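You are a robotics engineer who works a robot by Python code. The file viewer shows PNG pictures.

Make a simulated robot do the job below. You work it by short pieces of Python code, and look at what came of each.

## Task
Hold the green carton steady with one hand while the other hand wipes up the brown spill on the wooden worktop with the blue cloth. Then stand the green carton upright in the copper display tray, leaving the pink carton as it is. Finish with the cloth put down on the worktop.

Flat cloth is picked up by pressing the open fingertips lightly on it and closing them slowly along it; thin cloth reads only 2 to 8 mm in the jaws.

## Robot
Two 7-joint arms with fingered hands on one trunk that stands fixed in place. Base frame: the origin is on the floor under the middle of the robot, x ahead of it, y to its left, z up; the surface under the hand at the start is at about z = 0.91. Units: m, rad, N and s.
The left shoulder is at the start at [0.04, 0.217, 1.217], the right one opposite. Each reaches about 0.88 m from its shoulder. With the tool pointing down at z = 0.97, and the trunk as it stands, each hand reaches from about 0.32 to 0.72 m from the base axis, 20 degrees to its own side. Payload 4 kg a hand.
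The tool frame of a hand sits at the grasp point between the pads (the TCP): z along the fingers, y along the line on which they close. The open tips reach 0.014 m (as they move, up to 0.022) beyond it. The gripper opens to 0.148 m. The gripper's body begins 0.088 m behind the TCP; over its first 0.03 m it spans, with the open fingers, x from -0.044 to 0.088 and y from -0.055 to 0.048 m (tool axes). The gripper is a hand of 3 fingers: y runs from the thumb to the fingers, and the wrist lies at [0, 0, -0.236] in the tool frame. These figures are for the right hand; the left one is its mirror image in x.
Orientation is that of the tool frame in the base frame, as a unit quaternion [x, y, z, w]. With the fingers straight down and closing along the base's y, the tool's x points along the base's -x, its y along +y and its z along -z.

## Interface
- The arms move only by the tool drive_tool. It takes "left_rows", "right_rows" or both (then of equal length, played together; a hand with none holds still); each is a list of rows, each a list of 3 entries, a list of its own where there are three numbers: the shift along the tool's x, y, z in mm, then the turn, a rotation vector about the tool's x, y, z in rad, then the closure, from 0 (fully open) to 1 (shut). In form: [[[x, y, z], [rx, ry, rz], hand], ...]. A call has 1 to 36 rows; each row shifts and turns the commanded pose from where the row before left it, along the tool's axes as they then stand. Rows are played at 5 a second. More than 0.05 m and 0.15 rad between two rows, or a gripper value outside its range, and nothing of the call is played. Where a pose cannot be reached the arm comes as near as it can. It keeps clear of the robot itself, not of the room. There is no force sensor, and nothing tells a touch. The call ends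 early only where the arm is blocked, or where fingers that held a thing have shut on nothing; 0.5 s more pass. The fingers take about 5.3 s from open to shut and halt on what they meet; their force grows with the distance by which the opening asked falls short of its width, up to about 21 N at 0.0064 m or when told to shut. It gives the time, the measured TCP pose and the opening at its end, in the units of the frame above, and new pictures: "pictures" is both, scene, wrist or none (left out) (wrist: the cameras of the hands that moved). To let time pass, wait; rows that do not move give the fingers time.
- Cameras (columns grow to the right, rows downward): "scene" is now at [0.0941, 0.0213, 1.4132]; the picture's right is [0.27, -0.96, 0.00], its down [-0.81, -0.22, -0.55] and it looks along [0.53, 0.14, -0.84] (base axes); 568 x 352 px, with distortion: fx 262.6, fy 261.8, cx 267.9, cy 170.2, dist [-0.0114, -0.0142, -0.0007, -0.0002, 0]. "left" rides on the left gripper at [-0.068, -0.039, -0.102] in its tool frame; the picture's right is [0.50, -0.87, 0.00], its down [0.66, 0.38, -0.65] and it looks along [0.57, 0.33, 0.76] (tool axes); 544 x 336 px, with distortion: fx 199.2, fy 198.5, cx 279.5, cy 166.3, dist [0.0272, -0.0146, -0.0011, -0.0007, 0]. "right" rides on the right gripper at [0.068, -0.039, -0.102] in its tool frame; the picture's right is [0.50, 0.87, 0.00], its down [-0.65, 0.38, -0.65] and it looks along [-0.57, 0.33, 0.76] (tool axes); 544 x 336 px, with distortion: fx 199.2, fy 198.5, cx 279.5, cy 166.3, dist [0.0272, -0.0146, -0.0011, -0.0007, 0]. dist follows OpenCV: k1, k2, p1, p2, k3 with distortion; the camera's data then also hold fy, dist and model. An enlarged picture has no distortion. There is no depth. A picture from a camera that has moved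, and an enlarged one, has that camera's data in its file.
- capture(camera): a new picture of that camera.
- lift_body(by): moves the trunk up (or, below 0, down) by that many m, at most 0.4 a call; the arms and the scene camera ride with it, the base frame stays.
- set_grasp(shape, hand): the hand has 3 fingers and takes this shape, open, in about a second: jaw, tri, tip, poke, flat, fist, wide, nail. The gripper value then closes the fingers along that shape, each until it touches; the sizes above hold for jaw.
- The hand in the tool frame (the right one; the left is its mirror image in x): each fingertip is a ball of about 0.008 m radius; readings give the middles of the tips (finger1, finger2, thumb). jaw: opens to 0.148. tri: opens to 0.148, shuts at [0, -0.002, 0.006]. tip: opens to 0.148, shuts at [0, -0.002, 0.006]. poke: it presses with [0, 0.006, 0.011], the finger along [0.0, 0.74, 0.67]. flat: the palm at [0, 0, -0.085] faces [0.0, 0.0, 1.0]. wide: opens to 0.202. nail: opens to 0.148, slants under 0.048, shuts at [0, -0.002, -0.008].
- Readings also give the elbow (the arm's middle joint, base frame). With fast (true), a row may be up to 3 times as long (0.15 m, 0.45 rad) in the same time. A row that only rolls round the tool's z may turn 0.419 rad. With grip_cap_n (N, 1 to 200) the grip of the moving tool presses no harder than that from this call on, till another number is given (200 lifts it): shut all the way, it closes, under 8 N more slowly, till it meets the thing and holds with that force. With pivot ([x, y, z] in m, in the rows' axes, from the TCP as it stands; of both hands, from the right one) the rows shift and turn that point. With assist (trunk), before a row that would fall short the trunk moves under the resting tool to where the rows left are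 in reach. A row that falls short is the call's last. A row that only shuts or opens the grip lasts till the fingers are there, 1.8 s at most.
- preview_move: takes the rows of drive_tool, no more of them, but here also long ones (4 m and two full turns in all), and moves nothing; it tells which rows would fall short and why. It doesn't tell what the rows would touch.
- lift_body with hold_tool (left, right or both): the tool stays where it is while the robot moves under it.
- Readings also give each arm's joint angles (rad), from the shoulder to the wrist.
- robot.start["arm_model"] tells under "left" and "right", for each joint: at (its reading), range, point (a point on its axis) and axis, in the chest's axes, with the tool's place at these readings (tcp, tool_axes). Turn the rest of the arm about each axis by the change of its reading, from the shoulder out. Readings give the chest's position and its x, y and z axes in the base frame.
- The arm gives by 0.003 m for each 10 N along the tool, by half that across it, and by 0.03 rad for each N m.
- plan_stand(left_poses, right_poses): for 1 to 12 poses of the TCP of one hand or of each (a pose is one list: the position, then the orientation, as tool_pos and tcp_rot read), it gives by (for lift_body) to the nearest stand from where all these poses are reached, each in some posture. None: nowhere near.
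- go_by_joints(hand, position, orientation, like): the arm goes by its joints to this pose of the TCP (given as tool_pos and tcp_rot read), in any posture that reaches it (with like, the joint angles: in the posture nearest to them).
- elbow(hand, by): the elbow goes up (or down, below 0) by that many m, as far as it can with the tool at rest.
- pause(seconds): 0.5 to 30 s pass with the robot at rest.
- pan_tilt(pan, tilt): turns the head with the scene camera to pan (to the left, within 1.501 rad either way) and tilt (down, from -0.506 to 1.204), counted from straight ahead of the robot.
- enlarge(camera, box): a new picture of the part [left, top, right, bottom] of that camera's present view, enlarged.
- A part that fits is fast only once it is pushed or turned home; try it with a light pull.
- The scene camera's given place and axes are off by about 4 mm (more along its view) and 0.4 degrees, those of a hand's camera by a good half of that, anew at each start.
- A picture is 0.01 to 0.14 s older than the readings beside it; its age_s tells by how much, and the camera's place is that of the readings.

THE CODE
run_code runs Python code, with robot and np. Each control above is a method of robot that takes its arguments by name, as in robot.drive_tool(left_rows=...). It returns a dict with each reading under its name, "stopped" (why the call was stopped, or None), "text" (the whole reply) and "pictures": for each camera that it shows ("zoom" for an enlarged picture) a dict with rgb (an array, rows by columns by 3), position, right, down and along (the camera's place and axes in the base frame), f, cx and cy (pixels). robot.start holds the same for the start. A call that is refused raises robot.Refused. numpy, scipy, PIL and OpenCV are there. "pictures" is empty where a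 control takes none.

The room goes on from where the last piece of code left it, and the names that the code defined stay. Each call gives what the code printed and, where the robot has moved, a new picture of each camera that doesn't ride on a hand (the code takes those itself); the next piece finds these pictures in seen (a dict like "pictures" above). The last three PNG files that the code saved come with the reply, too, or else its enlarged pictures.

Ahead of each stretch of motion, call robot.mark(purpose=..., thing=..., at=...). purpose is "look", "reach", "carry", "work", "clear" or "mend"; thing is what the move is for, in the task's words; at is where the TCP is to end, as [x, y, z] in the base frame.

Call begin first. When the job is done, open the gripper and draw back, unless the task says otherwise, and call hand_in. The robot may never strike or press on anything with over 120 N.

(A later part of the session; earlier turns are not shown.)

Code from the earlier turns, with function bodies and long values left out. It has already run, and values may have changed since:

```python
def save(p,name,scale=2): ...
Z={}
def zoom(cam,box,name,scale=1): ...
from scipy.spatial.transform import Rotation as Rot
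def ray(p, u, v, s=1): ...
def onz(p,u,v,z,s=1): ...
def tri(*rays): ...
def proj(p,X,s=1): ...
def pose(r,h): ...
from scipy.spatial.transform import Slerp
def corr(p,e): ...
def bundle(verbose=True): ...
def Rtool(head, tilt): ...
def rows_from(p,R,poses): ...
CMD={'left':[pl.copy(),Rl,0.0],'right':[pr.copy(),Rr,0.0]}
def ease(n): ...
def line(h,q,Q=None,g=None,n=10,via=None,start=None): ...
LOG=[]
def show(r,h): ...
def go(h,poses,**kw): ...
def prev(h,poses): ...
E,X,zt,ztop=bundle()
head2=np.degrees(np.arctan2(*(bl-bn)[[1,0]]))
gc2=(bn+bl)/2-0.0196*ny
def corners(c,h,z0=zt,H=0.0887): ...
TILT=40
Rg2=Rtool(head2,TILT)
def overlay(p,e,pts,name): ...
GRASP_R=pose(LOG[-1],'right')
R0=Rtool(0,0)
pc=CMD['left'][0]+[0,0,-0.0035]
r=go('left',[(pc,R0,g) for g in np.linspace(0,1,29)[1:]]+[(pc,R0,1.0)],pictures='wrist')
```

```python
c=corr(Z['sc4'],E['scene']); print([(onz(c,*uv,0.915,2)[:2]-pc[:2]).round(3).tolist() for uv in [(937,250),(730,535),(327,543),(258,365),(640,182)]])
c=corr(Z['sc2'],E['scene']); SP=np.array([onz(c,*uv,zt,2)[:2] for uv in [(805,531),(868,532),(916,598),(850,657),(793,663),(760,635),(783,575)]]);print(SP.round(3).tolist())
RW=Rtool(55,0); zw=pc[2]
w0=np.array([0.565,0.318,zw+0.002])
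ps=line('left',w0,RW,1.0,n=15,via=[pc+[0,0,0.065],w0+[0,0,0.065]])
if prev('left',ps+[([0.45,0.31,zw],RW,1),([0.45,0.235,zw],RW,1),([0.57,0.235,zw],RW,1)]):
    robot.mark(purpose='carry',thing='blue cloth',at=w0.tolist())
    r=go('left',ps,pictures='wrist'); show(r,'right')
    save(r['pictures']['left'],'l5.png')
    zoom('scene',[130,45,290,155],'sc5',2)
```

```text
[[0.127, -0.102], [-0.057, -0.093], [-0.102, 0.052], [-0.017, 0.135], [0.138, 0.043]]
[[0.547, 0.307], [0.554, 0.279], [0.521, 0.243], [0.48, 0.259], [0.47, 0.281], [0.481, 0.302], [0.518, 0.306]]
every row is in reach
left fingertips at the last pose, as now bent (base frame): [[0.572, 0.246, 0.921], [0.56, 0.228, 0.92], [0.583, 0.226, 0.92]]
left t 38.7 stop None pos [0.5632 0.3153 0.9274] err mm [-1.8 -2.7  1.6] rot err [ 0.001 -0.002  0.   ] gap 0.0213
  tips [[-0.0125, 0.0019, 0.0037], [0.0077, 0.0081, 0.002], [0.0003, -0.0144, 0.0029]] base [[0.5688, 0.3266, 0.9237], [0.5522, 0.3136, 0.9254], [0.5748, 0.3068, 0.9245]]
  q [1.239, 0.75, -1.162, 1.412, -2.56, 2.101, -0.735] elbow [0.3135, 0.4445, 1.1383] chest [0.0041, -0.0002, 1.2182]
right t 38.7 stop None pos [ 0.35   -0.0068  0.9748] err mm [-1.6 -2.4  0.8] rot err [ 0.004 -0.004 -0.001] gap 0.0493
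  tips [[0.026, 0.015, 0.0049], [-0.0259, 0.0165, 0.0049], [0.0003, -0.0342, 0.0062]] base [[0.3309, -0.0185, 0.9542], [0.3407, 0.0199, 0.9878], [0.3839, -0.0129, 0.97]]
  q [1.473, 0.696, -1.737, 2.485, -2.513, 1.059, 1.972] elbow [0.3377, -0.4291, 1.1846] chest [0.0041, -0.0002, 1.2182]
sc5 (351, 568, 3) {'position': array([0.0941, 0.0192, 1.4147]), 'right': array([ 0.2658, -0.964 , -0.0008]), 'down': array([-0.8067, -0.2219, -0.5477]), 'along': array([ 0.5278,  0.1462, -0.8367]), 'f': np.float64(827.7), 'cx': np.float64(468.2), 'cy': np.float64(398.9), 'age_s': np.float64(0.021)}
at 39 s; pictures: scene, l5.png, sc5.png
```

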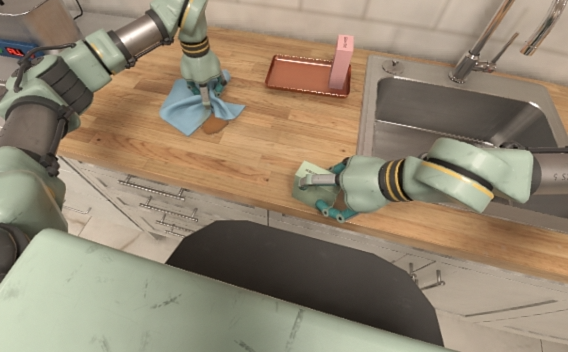

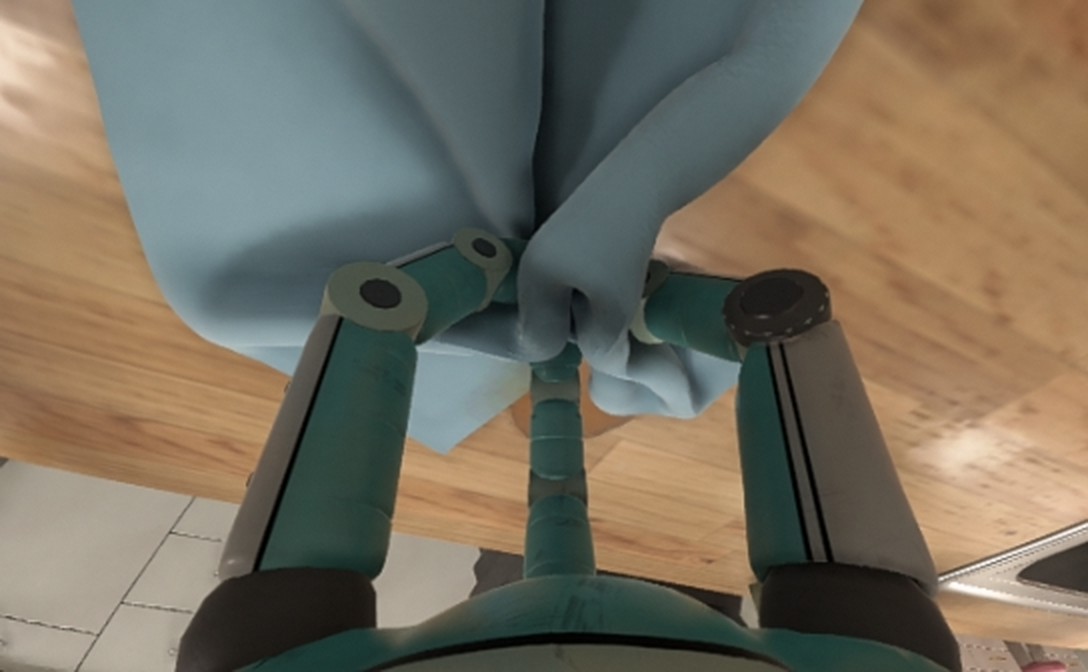

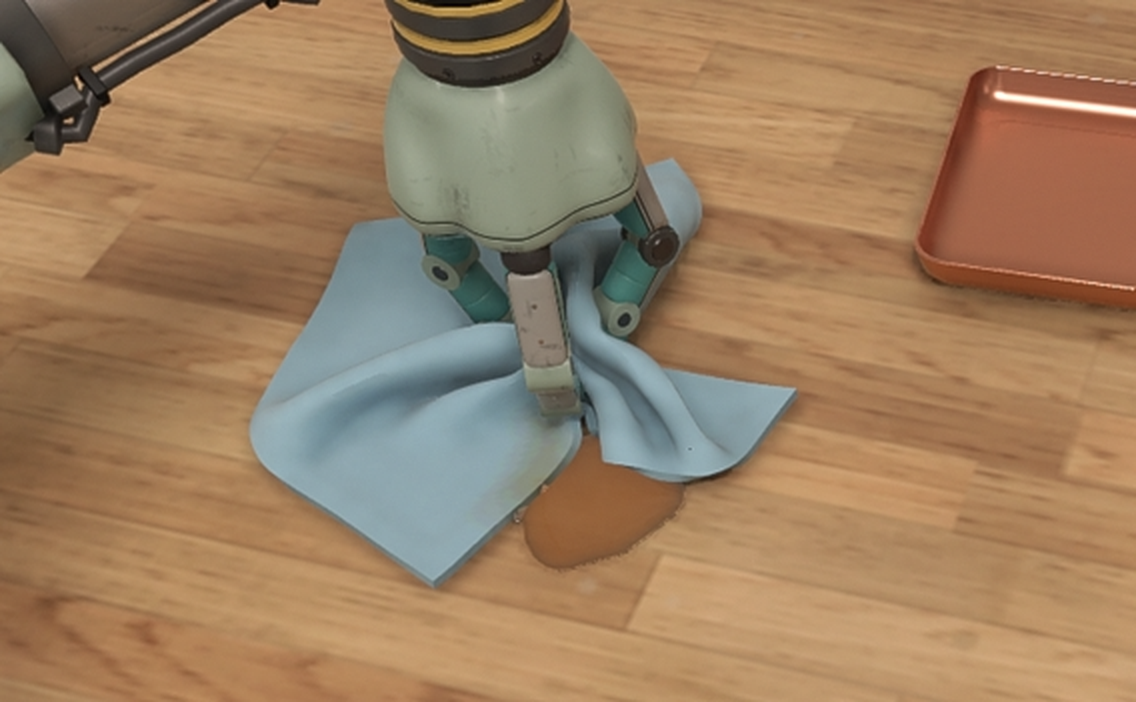

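```python
from scipy.interpolate import CubicSpline
def smooth_path(pts,n,ramp=3):
    pts=np.array(pts,float)
    for _ in range(4):  # corner cutting
        q=[pts[0]]
        for a,b in zip(pts[:-1],pts[1:]): q+= [0.75*a+0.25*b,0.25*a+0.75*b]
        pts=np.array(q+[pts[-1]])
    s=np.r_[0,np.cumsum(np.linalg.norm(np.diff(pts,axis=0),axis=1))]
    w=np.minimum(1,np.minimum(np.arange(n)+0.7,n-np.arange(n)-0.3)/ramp); t=np.cumsum(w)/w.sum()*s[-1]
    return np.stack([np.interp(t,s,pts[:,i]) for i in range(3)],1)
W=[CMD['left'][0],[0.54,0.311,zw],[0.47,0.309,zw],[0.447,0.308,zw],[0.447,0.287,zw],[0.47,0.286,zw],[0.55,0.286,zw],[0.574,0.285,zw],[0.574,0.265,zw],[0.55,0.264,zw],[0.475,0.264,zw],[0.452,0.263,zw],[0.452,0.243,zw],[0.475,0.242,zw],[0.555,0.242,zw]]
pts=smooth_path(W,34)
robot.mark(purpose='work',thing='brown spill',at=pts[-1].tolist())
r=go('left',[(p,RW,1.0) for p in pts],pictures='wrist'); show(r,'right')
save(r['pictures']['left'],'l6.png')
zoom('scene',[140,55,300,165],'sc6',2);overlay(Z['sc6'],E['scene'],np.c_[SP,np.full(len(SP),zt)],'sc6.png')
zoom('right',[150,90,260,180],'rc6',2)
```

```text
left t 45.9 stop None pos [0.5524 0.241  0.9259] err mm [-2.6 -1.   2.1] rot err [0. 0. 0.] gap 0.0212
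  tips [[-0.0125, 0.0019, 0.0037], [0.0064, 0.0085, 0.0022], [0.0003, -0.0144, 0.0029]] base [[0.558, 0.2523, 0.9222], [0.5418, 0.2406, 0.9237], [0.564, 0.2325, 0.923]]
  q [1.279, 0.665, -1.255, 1.513, -2.517, 2.079, -0.517] elbow [0.3324, 0.4187, 1.1396] chest [0.0038, -0.0006, 1.2182]
right t 45.9 stop None pos [ 0.3503 -0.0049  0.9741] err mm [-1.3 -0.5  0.1] rot err [ 0.005 -0.004 -0.003] gap 0.0493
  tips [[0.026, 0.015, 0.0049], [-0.0259, 0.0165, 0.0049], [0.0003, -0.0342, 0.0062]] base [[0.3312, -0.0166, 0.9535], [0.341, 0.0218, 0.9871], [0.3842, -0.0111, 0.9693]]
  q [1.473, 0.696, -1.737, 2.484, -2.512, 1.059, 1.972] elbow [0.3377, -0.4291, 1.1846] chest [0.0038, -0.0006, 1.2182]
sc6 (351, 568, 3) {'position': array([0.0937, 0.0189, 1.4147]), 'right': array([ 0.2658, -0.964 , -0.0009]), 'down': array([-0.8065, -0.2218, -0.548 ]), 'along': array([ 0.5281,  0.1464, -0.8365]), 'f': np.float64(829.8), 'cx': np.float64(436.5), 'cy': np.float64(367.3), 'age_s': np.float64(0.045)}
rc6 (333, 544, 3) {'position': array([ 0.3548, -0.1298,  1.0091]), 'right': array([-0.938 , -0.1169, -0.3263]), 'down': array([-0.3433,  0.1822,  0.9214]), 'along': array([-0.0483,  0.9763, -0.211 ]), 'f': np.float64(737.1), 'cx': np.float64(545.0), 'cy': np.float64(281.7), 'age_s': np.float64(0.025)}
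at 46 s; pictures: scene, l6.png, sc6.png, rc6.png
```

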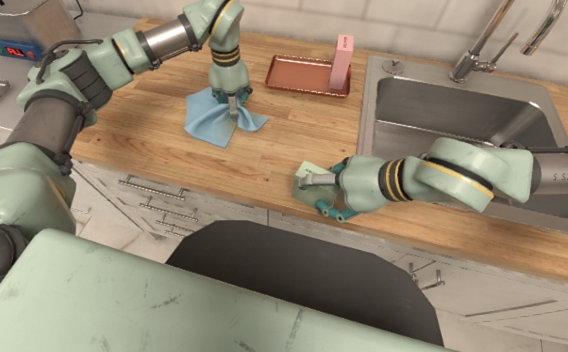

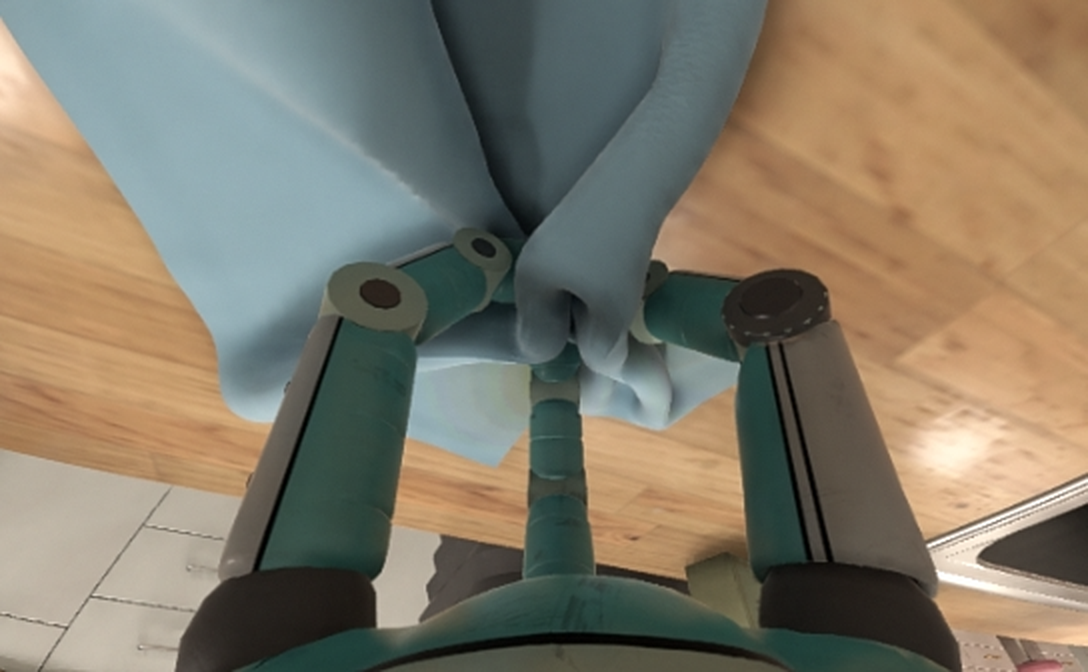

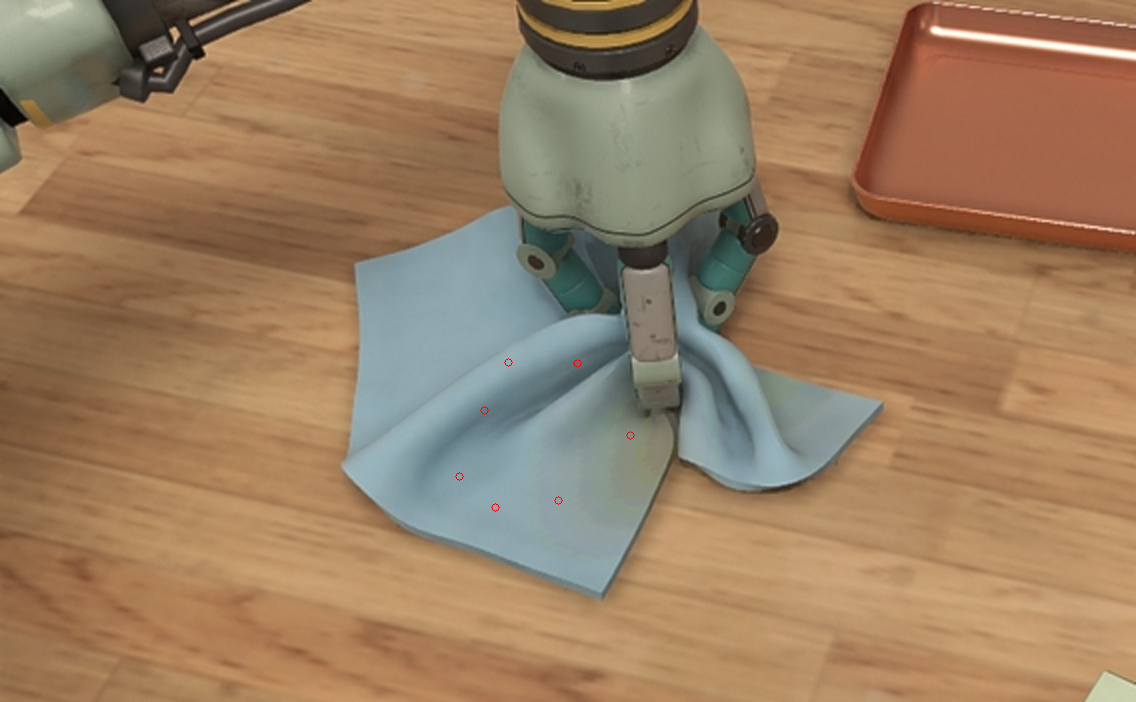

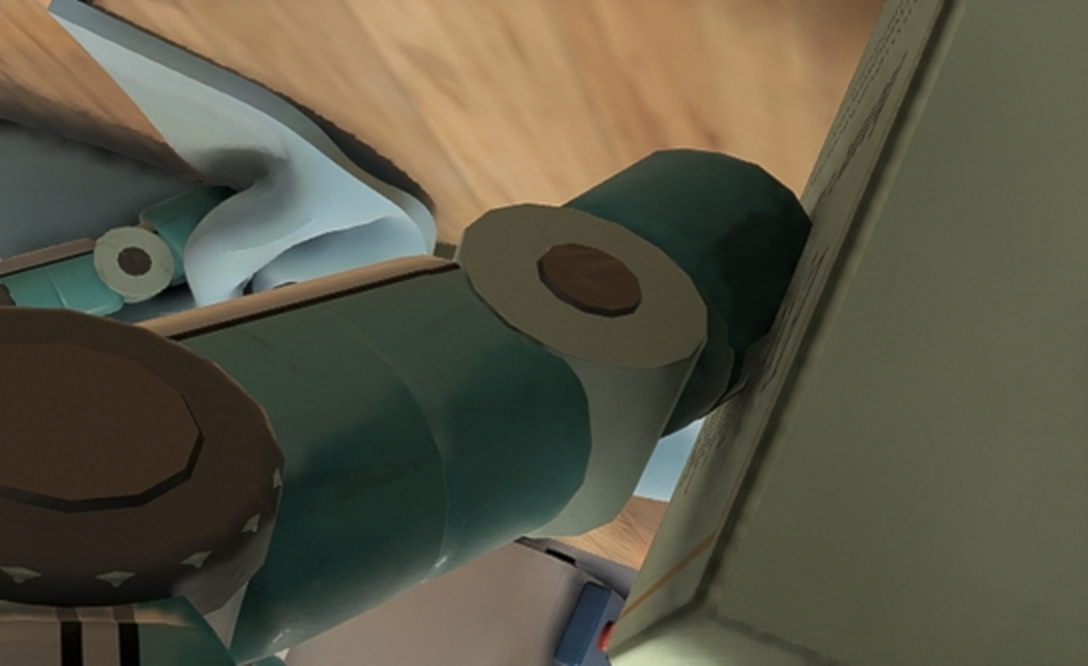

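```python
hold=np.array([0.585,0.47,zw+0.035])
W=[CMD['left'][0],[0.535,0.246,zw],[0.507,0.255,zw],[0.505,0.29,zw],[0.508,0.335,zw],[0.515,0.355,zw],[0.54,0.41,zw+0.035],hold]
pts=smooth_path(W,16)
robot.mark(purpose='work',thing='brown spill',at=hold.tolist())
r=go('left',[(p,RW,1.0) for p in pts],pictures='wrist'); show(r,'right')
save(r['pictures']['left'],'l7.png')
zoom('scene',[140,55,300,165],'sc7',2)
zoom('scene',[180,98,255,146],'sc8',2)
```

```text
left t 49.7 stop None pos [0.5848 0.4695 0.9586] err mm [-0.2 -0.5 -0.2] rot err [0.003 0.004 0.002] gap 0.0213
  tips [[-0.0125, 0.0019, 0.0037], [0.0064, 0.0085, 0.0022], [0.0003, -0.0144, 0.0029]] base [[0.5904, 0.4809, 0.9549], [0.5742, 0.4691, 0.9564], [0.5964, 0.461, 0.9556]]
  q [1.426, 0.852, -1.323, 0.988, -2.388, 1.997, -1.15] elbow [0.3005, 0.4744, 1.1871] chest [0.0055, 0.001, 1.2164]
right t 49.7 stop None pos [ 0.3509 -0.0053  0.974 ] err mm [-0.7 -0.9  0. ] rot err [ 0.005 -0.004 -0.003] gap 0.0493
  tips [[0.026, 0.015, 0.0049], [-0.0259, 0.0165, 0.0049], [0.0003, -0.0342, 0.0062]] base [[0.3318, -0.017, 0.9534], [0.3416, 0.0214, 0.987], [0.3848, -0.0115, 0.9692]]
  q [1.478, 0.696, -1.733, 2.489, -2.508, 1.063, 1.974] elbow [0.3338, -0.427, 1.1841] chest [0.0055, 0.001, 1.2164]
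sc7 (351, 568, 3) {'position': array([0.0949, 0.0202, 1.4128]), 'right': array([ 0.2658, -0.964 , -0.0003]), 'down': array([-0.807 , -0.2223, -0.5471]), 'along': array([ 0.5273,  0.1456, -0.8371]), 'f': np.float64(829.8), 'cx': np.float64(436.5), 'cy': np.float64(367.3), 'age_s': np.float64(0.028)}
sc8 (351, 568, 3) {'position': array([0.0949, 0.0202, 1.4128]), 'right': array([ 0.2658, -0.964 , -0.0003]), 'down': array([-0.807 , -0.2223, -0.5471]), 'along': array([ 0.5273,  0.1456, -0.8371]), 'f': np.float64(1906.5), 'cx': np.float64(650.4), 'cy': np.float64(526.7), 'age_s': np.float64(0.04)}
at 51 s; pictures: scene, l7.png, sc7.png, sc8.png
```

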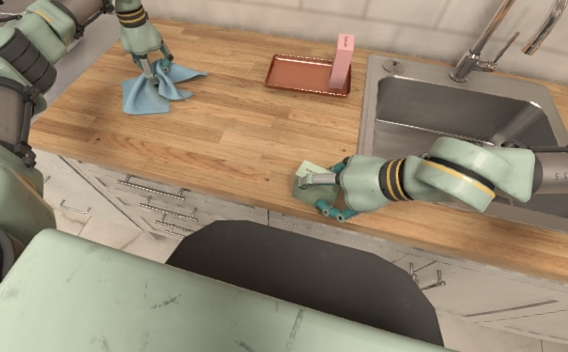

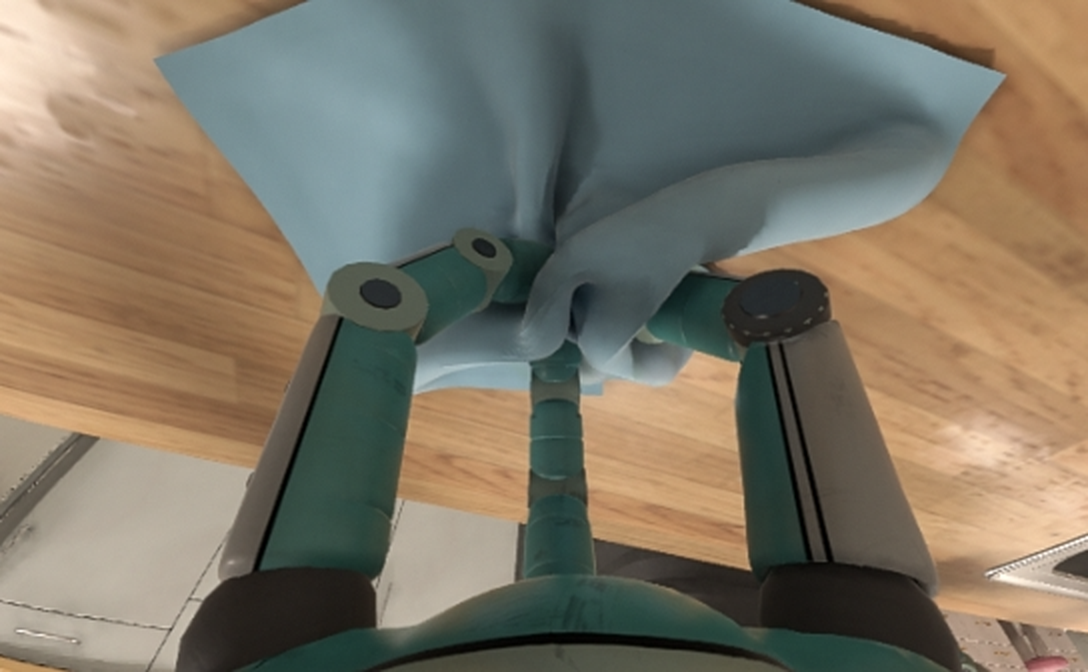

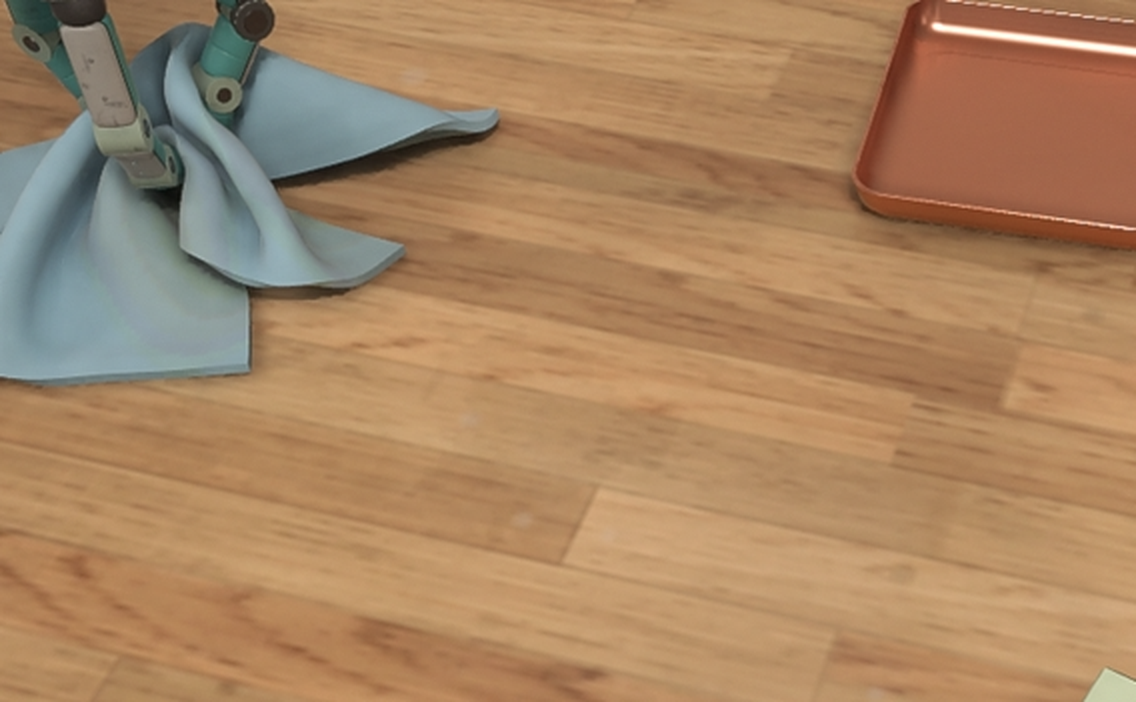

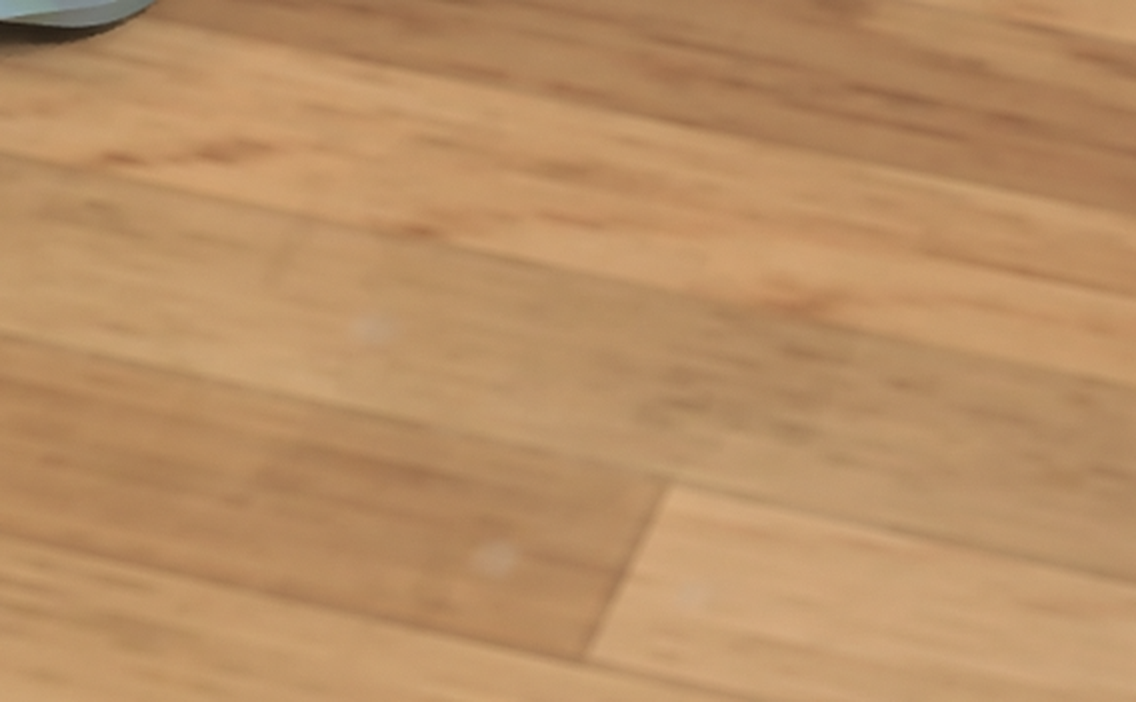

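```python
Rp=Rtool(3.7,TILT); pp=np.array([0.738,0.129,0.976]); p0=CMD['right'][0].copy()
above=pp+[0,0,0.035]
W=[p0,p0+[0.006,0.004,0.04],p0+[0.06,0.035,0.07],[0.58,0.118,1.045],[0.70,0.127,1.04],[0.738,0.129,1.035],above]
pts=smooth_path(W,22,ramp=5)
sl=Slerp([0,1],Rot.concatenate([Rg2,Rp])); ss=np.r_[0,0,ease(17),1,1,1]
ps=[(p,sl(min(s,1)),0.75) for p,s in zip(pts,ss)]
if prev('right',ps+[(pp,Rp,0.75)]):
    robot.mark(purpose='carry',thing='green carton',at=pp.tolist())
    r=go('right',ps,pictures='wrist')
    p,R=pose(r,'right'); CT=GRASP_R[1].inv().apply(corners(gc2,head2)-GRASP_R[0]); now=p+R.apply(CT); print(now)
    Z['r9']=r['pictures']['right'];overlay(Z['r9'],E['right'],now,'r9.png')
    zoom('scene',[250,15,375,105],'st9',2);overlay(Z['st9'],E['scene'],now,'st9.png')
```

```text
every row is in reach
right fingertips at the last pose, as now bent (base frame): [[0.72, 0.142, 0.956], [0.759, 0.146, 0.99], [0.743, 0.094, 0.972]]
right t 56.6 stop None pos [0.7396 0.1297 1.0119] err mm [1.6 0.7 0.9] rot err [ 0.002 -0.007 -0.004] gap 0.0492
  tips [[0.026, 0.015, 0.0049], [-0.0259, 0.0165, 0.0049], [0.0003, -0.0342, 0.0062]] base [[0.7221, 0.1437, 0.9913], [0.7615, 0.1475, 1.025], [0.7454, 0.0958, 1.0069]]
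  q [1.539, -0.318, -1.587, 0.541, -2.489, 1.258, 2.175] elbow [0.3796, -0.0758, 1.2045] chest [0.0061, 0.0036, 1.2136]
[[0.7015 0.1381 1.0392]
 [0.7039 0.0989 1.0391]
 [0.7874 0.1042 1.0391]
 [0.7849 0.1433 1.0393]
 [0.7015 0.1384 0.9505]
 [0.704  0.0993 0.9504]
 [0.7874 0.1045 0.9504]
 [0.785  0.1436 0.9506]]
st9 (351, 568, 3) {'position': array([0.0962, 0.0225, 1.4112]), 'right': array([ 0.2658, -0.964 ,  0.001 ]), 'down': array([-0.8075, -0.2232, -0.546 ]), 'along': array([ 0.5266,  0.1443, -0.8378]), 'f': np.float64(1006.4), 'cx': np.float64(111.1), 'cy': np.float64(601.5), 'age_s': np.float64(0.038)}
at 57 s; pictures: scene, r9.png, st9.png
```

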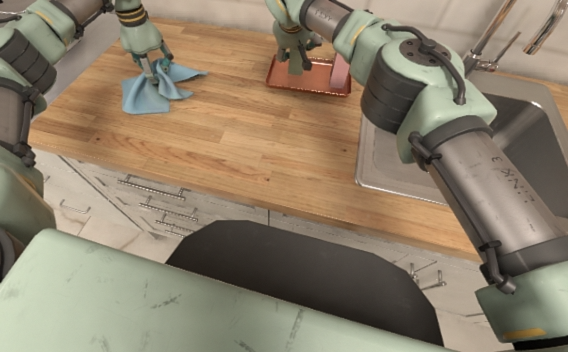

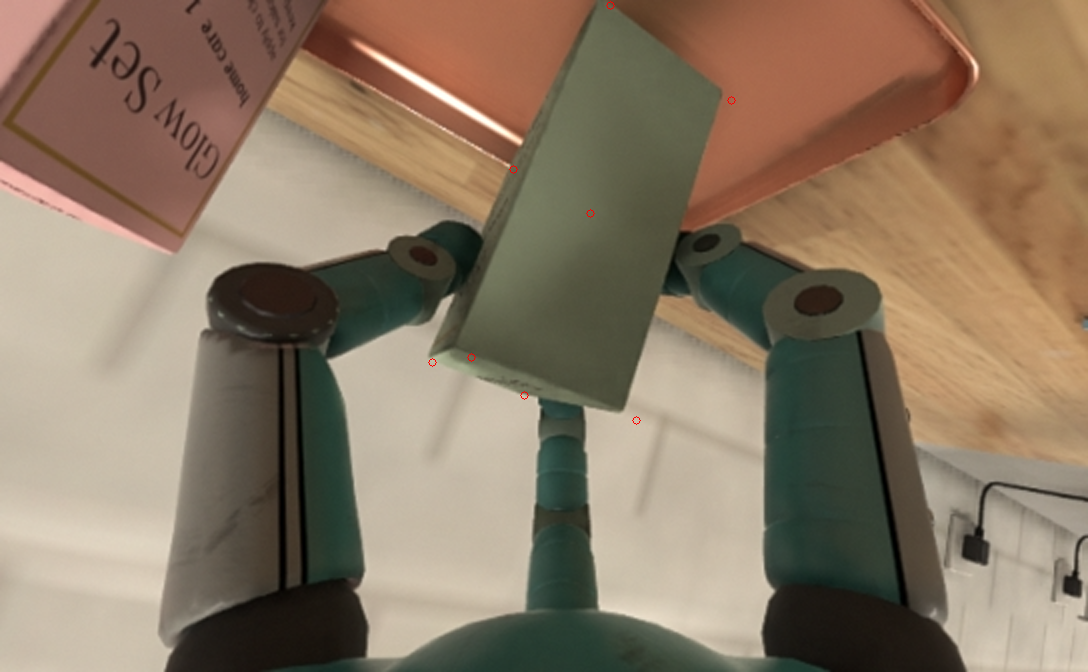

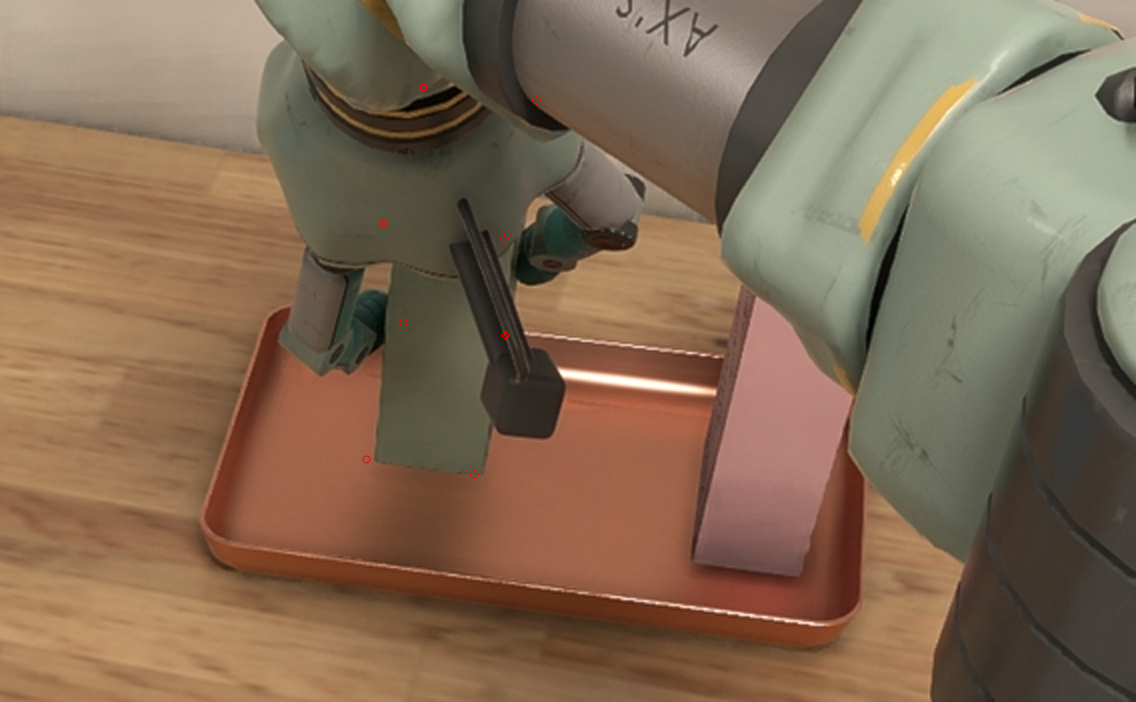

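```python
pp=CMD['right'][0]+[0,0,-0.0365]
robot.mark(purpose='carry',thing='green carton',at=pp.tolist())
r=go('right',line('right',pp,Rp,0.75,n=7),pictures='wrist')
p,R=pose(r,'right'); now=p+R.apply(CT); print(now[4:])
Z['r10']=r['pictures']['right'];overlay(Z['r10'],E['right'],now,'r10.png')
zoom('scene',[262,55,325,97],'st10',2)
zoom('right',[260,0,400,85],'r10z',2)
```

```text
right t 58.7 stop None pos [0.7402 0.1295 0.9778] err mm [2.2 0.5 3.3] rot err [ 0.    -0.009 -0.001] gap 0.0491
  tips [[0.0251, 0.0151, 0.0053], [-0.0259, 0.0165, 0.0049], [0.0003, -0.0342, 0.0062]] base [[0.7236, 0.1436, 0.9575], [0.762, 0.1474, 0.9909], [0.7462, 0.0956, 0.9729]]
  q [1.478, -0.332, -1.6, 0.506, -2.512, 1.201, 2.203] elbow [0.3762, -0.0675, 1.1833] chest [0.0056, 0.0035, 1.2137]
[[0.7022 0.138  0.9163]
 [0.7048 0.0989 0.9162]
 [0.7882 0.1044 0.9165]
 [0.7856 0.1435 0.9166]]
st10 (351, 568, 3) {'position': array([0.0955, 0.0223, 1.4113]), 'right': array([ 0.2657, -0.964 ,  0.001 ]), 'down': array([-0.8072, -0.2231, -0.5465]), 'along': array([ 0.527 ,  0.1444, -0.8375]), 'f': np.float64(2174.6), 'cx': np.float64(71.1), 'cy': np.float64(958.9), 'age_s': np.float64(0.015)}
r10z (333, 544, 3) {'position': array([0.6234, 0.0837, 1.0121]), 'right': array([-0.4337,  0.84  , -0.3261]), 'down': array([0.0485, 0.3832, 0.9224]), 'along': array([ 0.8997,  0.3842, -0.207 ]), 'f': np.float64(781.0), 'cx': np.float64(75.8), 'cy': np.float64(646.9), 'age_s': np.float64(0.026)}
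at 60 s; pictures: scene, r10.png, st10.png, r10z.png
```

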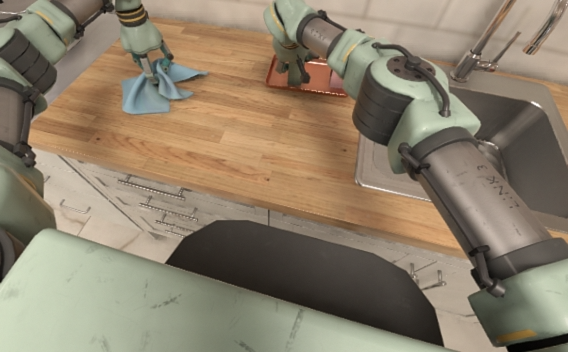

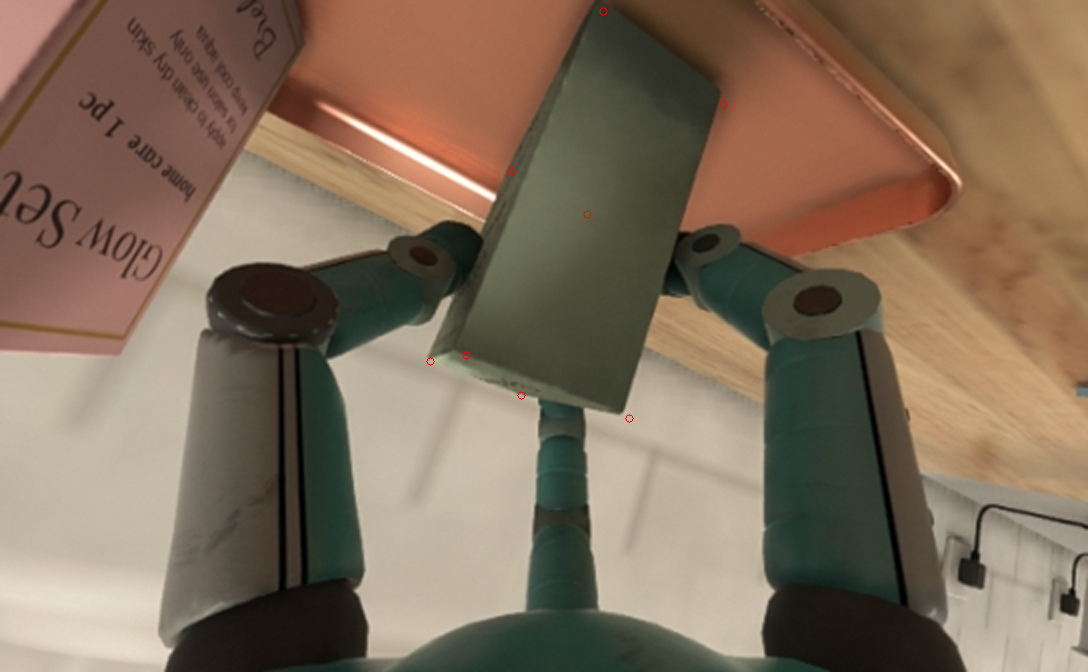

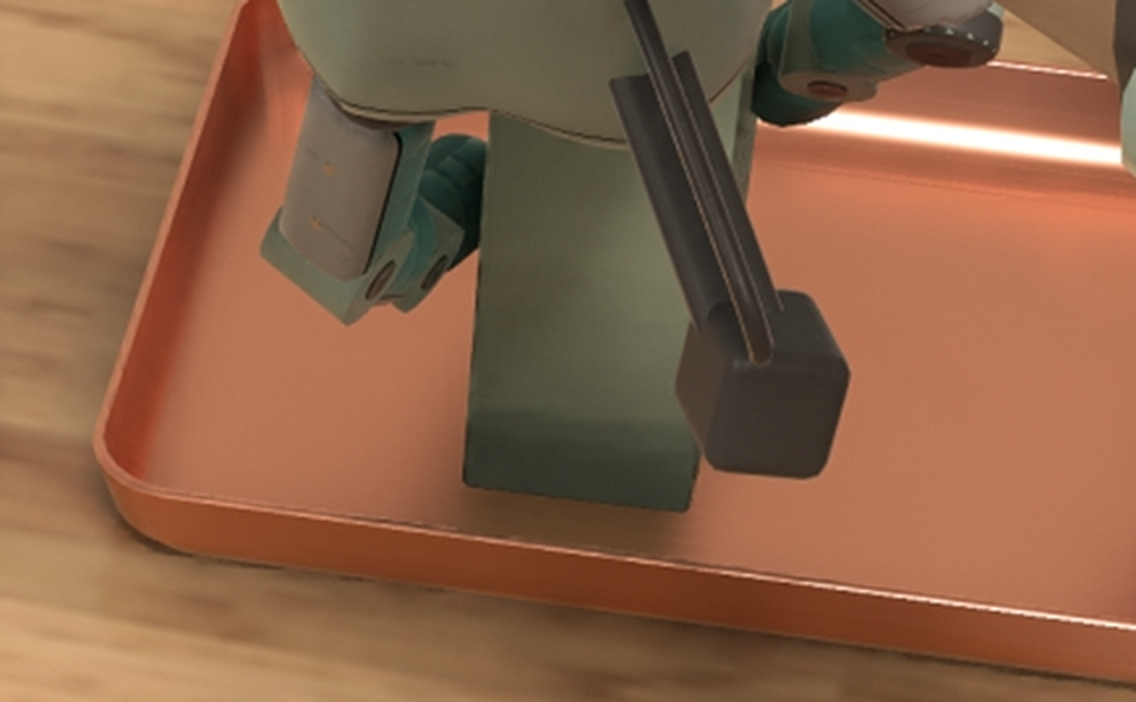

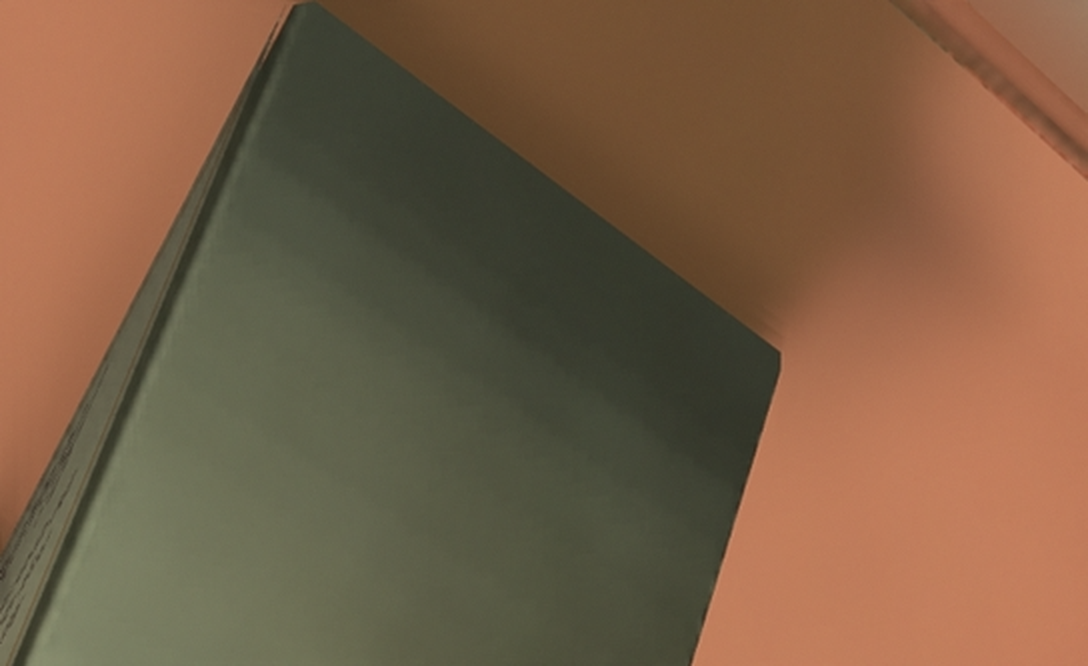

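```python
zt_=Rp.apply([0,0,1]); yt_=Rp.apply([0,1,0]); end=np.array([0.53,-0.04,1.10])
W=[pp,pp-0.03*zt_+0.003*yt_,pp-0.10*zt_+0.003*yt_,pp-0.16*zt_,end]
ps=[(p,Rp,0.38) for p in smooth_path(W,14,ramp=5)]
if prev('right',ps):
    robot.mark(purpose='clear',thing='green carton',at=end.tolist())
    r=go('right',[(pp,Rp,0.38)])
    if r['right_finger_gap']>0.085:
        r=go('right',ps,pictures='wrist')
        save(r['pictures']['right'],'r11.png')
    zoom('scene',[255,25,370,105],'st11',2)
```

```text
every row is in reach
right fingertips at the last pose, as now bent (base frame): [[0.512, -0.027, 1.079], [0.551, -0.023, 1.112], [0.535, -0.076, 1.095]]
right t 63.3 stop None pos [0.7388 0.1295 0.9748] err mm [0.8 0.5 0.3] rot err [ 0.    -0.005 -0.001] gap 0.0906
  tips [[0.0455, 0.0272, 0.0047], [-0.0462, 0.0262, 0.006], [-0.0003, -0.054, 0.0057]] base [[0.7055, 0.1546, 0.9418], [0.7762, 0.1581, 1.0001], [0.7462, 0.0759, 0.9706]]
  q [1.475, -0.333, -1.599, 0.499, -2.508, 1.197, 2.201] elbow [0.3749, -0.0669, 1.184] chest [0.006, 0.0036, 1.2136]
right t 66.5 stop None pos [ 0.5266 -0.0399  1.1   ] err mm [-3.4  0.1  0. ] rot err [ 0.001 -0.007 -0.003] gap 0.0909
  tips [[0.0455, 0.0272, 0.0047], [-0.0462, 0.0262, 0.006], [-0.0003, -0.054, 0.0057]] base [[0.4934, -0.0147, 1.067], [0.564, -0.0113, 1.1254], [0.5339, -0.0936, 1.0958]]
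  q [1.854, 0.393, -1.679, 2.124, -2.63, 1.827, 2.707] elbow [0.376, -0.3278, 1.312] chest [0.0055, 0.0012, 1.2167]
st11 (351, 568, 3) {'position': array([0.0954, 0.0209, 1.414 ]), 'right': array([ 0.2658, -0.964 ,  0.0001]), 'down': array([-0.8072, -0.2226, -0.5467]), 'along': array([ 0.5271,  0.1452, -0.8373]), 'f': np.float64(1134.1), 'cx': np.float64(89.6), 'cy': np.float64(633.2), 'age_s': np.float64(0.024)}
at 67 s; pictures: scene, r11.png, st11.png
```

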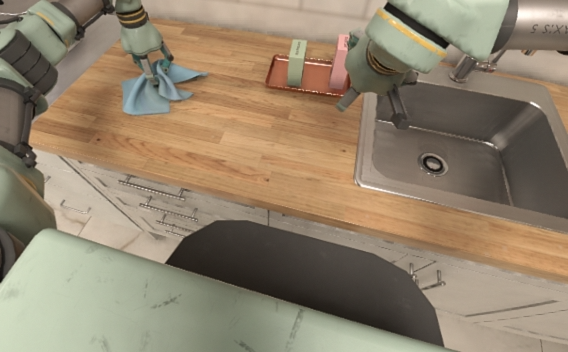

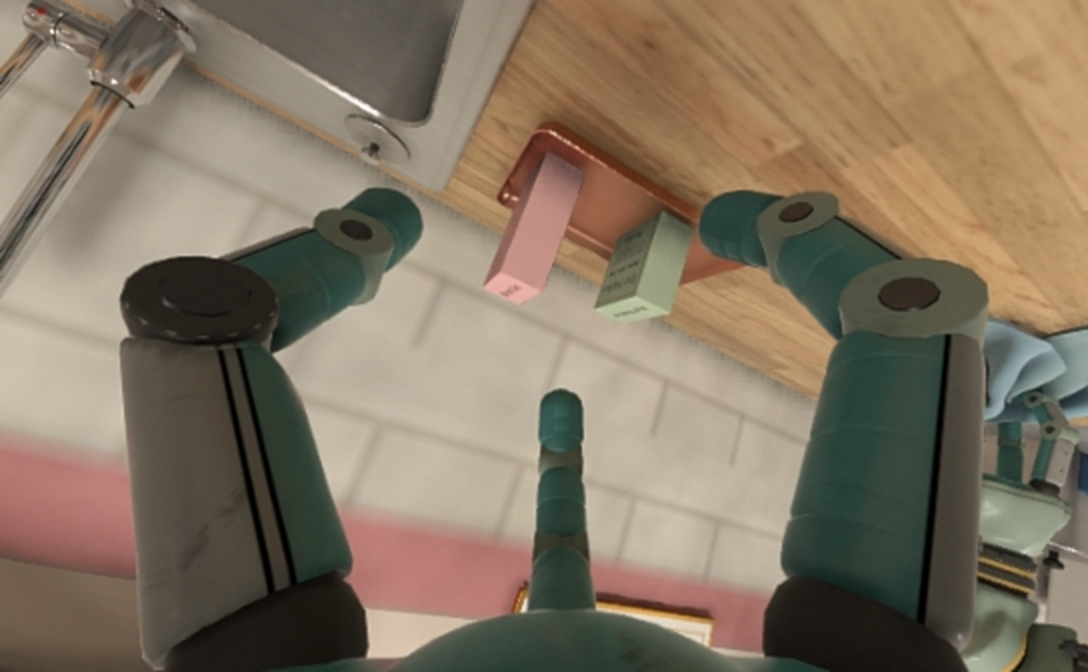

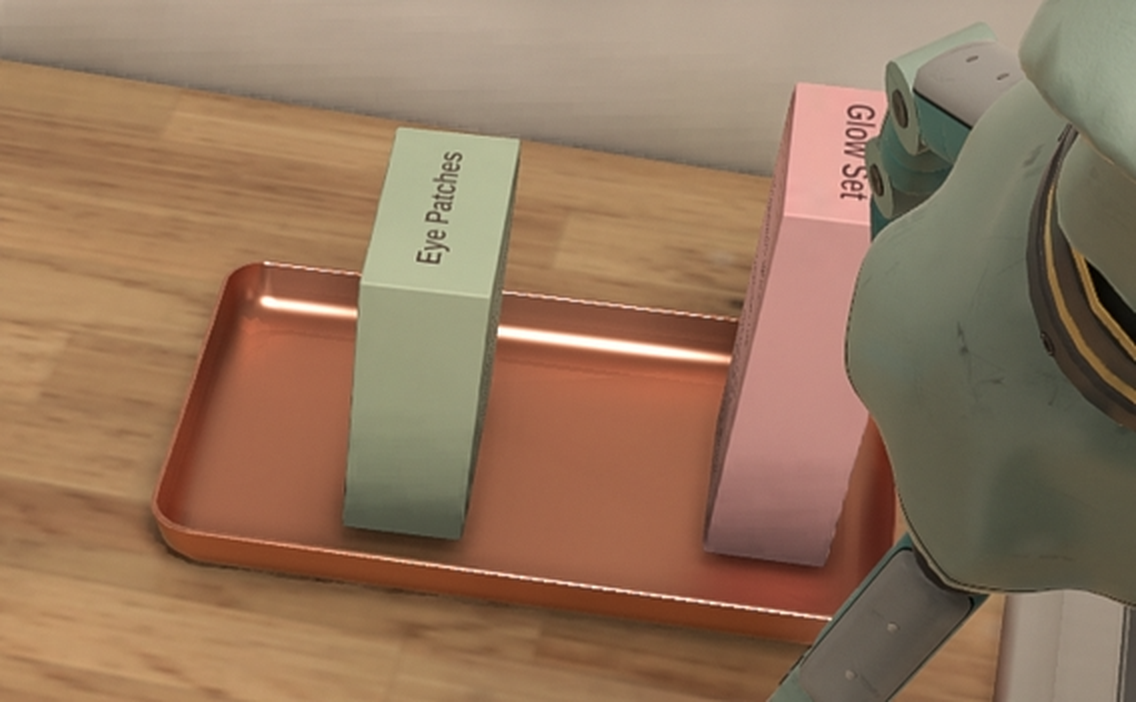

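```python
down=np.r_[hold[:2],0.929]
robot.mark(purpose='carry',thing='blue cloth',at=down.tolist())
r=go('left',line('left',down,RW,1.0,n=5))
endl=np.array([0.50,0.44,1.09])
robot.mark(purpose='clear',thing='blue cloth',at=endl.tolist())
pts=smooth_path([down,down+[0,0,0.05],down+[0,0,0.12],endl],14,ramp=6)
gs=np.clip(0.62-0.04*np.arange(1,15),0.1,1)
r=go('left',[(down,RW,0.62)]+[(p,RW,g) for p,g in zip(pts,gs)],pictures='wrist')
save(r['pictures']['left'],'l12.png')
zoom('scene',[80,15,370,170],'fin',2)
zoom('right',[225,55,375,170],'finr',2)
```

```text
left t 68.2 stop None pos [0.5855 0.4686 0.9304] err mm [ 0.5 -1.4  1.4] rot err [0.004 0.002 0.002] gap 0.0213
  tips [[-0.0125, 0.0019, 0.0037], [0.0077, 0.0078, 0.0035], [0.0003, -0.0144, 0.0029]] base [[0.5911, 0.48, 0.9267], [0.5747, 0.4668, 0.9269], [0.5971, 0.4601, 0.9274]]
  q [1.353, 0.841, -1.278, 0.977, -2.4, 1.943, -1.129] elbow [0.2989, 0.4712, 1.1676] chest [0.0052, 0.0011, 1.2167]
left t 72.2 stop None pos [0.4995 0.4396 1.091 ] err mm [-0.5 -0.4  1. ] rot err [0.002 0.001 0.   ] gap 0.13
  tips [[-0.0639, 0.0369, 0.0064], [0.0657, 0.0371, 0.0056], [-0.0003, -0.0743, 0.0057]] base [[0.5059, 0.5131, 1.0847], [0.4314, 0.407, 1.0854], [0.5605, 0.3973, 1.0852]]
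  q [1.686, 1.065, -1.375, 1.487, -2.442, 2.382, -1.075] elbow [0.2437, 0.519, 1.2478] chest [0.005, 0.0015, 1.2164]
fin (351, 568, 3) {'position': array([0.0948, 0.021 , 1.4132]), 'right': array([ 0.2658, -0.964 ,  0.0003]), 'down': array([-0.8069, -0.2226, -0.5471]), 'along': array([ 0.5274,  0.1452, -0.8371]), 'f': np.float64(505.9), 'cx': np.float64(369.4), 'cy': np.float64(328.4), 'age_s': np.float64(0.018)}
finr (333, 544, 3) {'position': array([ 0.4124, -0.0854,  1.1345]), 'right': array([-0.4339,  0.8414, -0.322 ]), 'down': array([0.053 , 0.3806, 0.9232]), 'along': array([ 0.8994,  0.3835, -0.2098]), 'f': np.float64(579.1), 'cx': np.float64(212.6), 'cy': np.float64(321.7), 'age_s': np.float64(0.031)}
at 72 s; pictures: scene, l12.png, fin.png, finr.png
```

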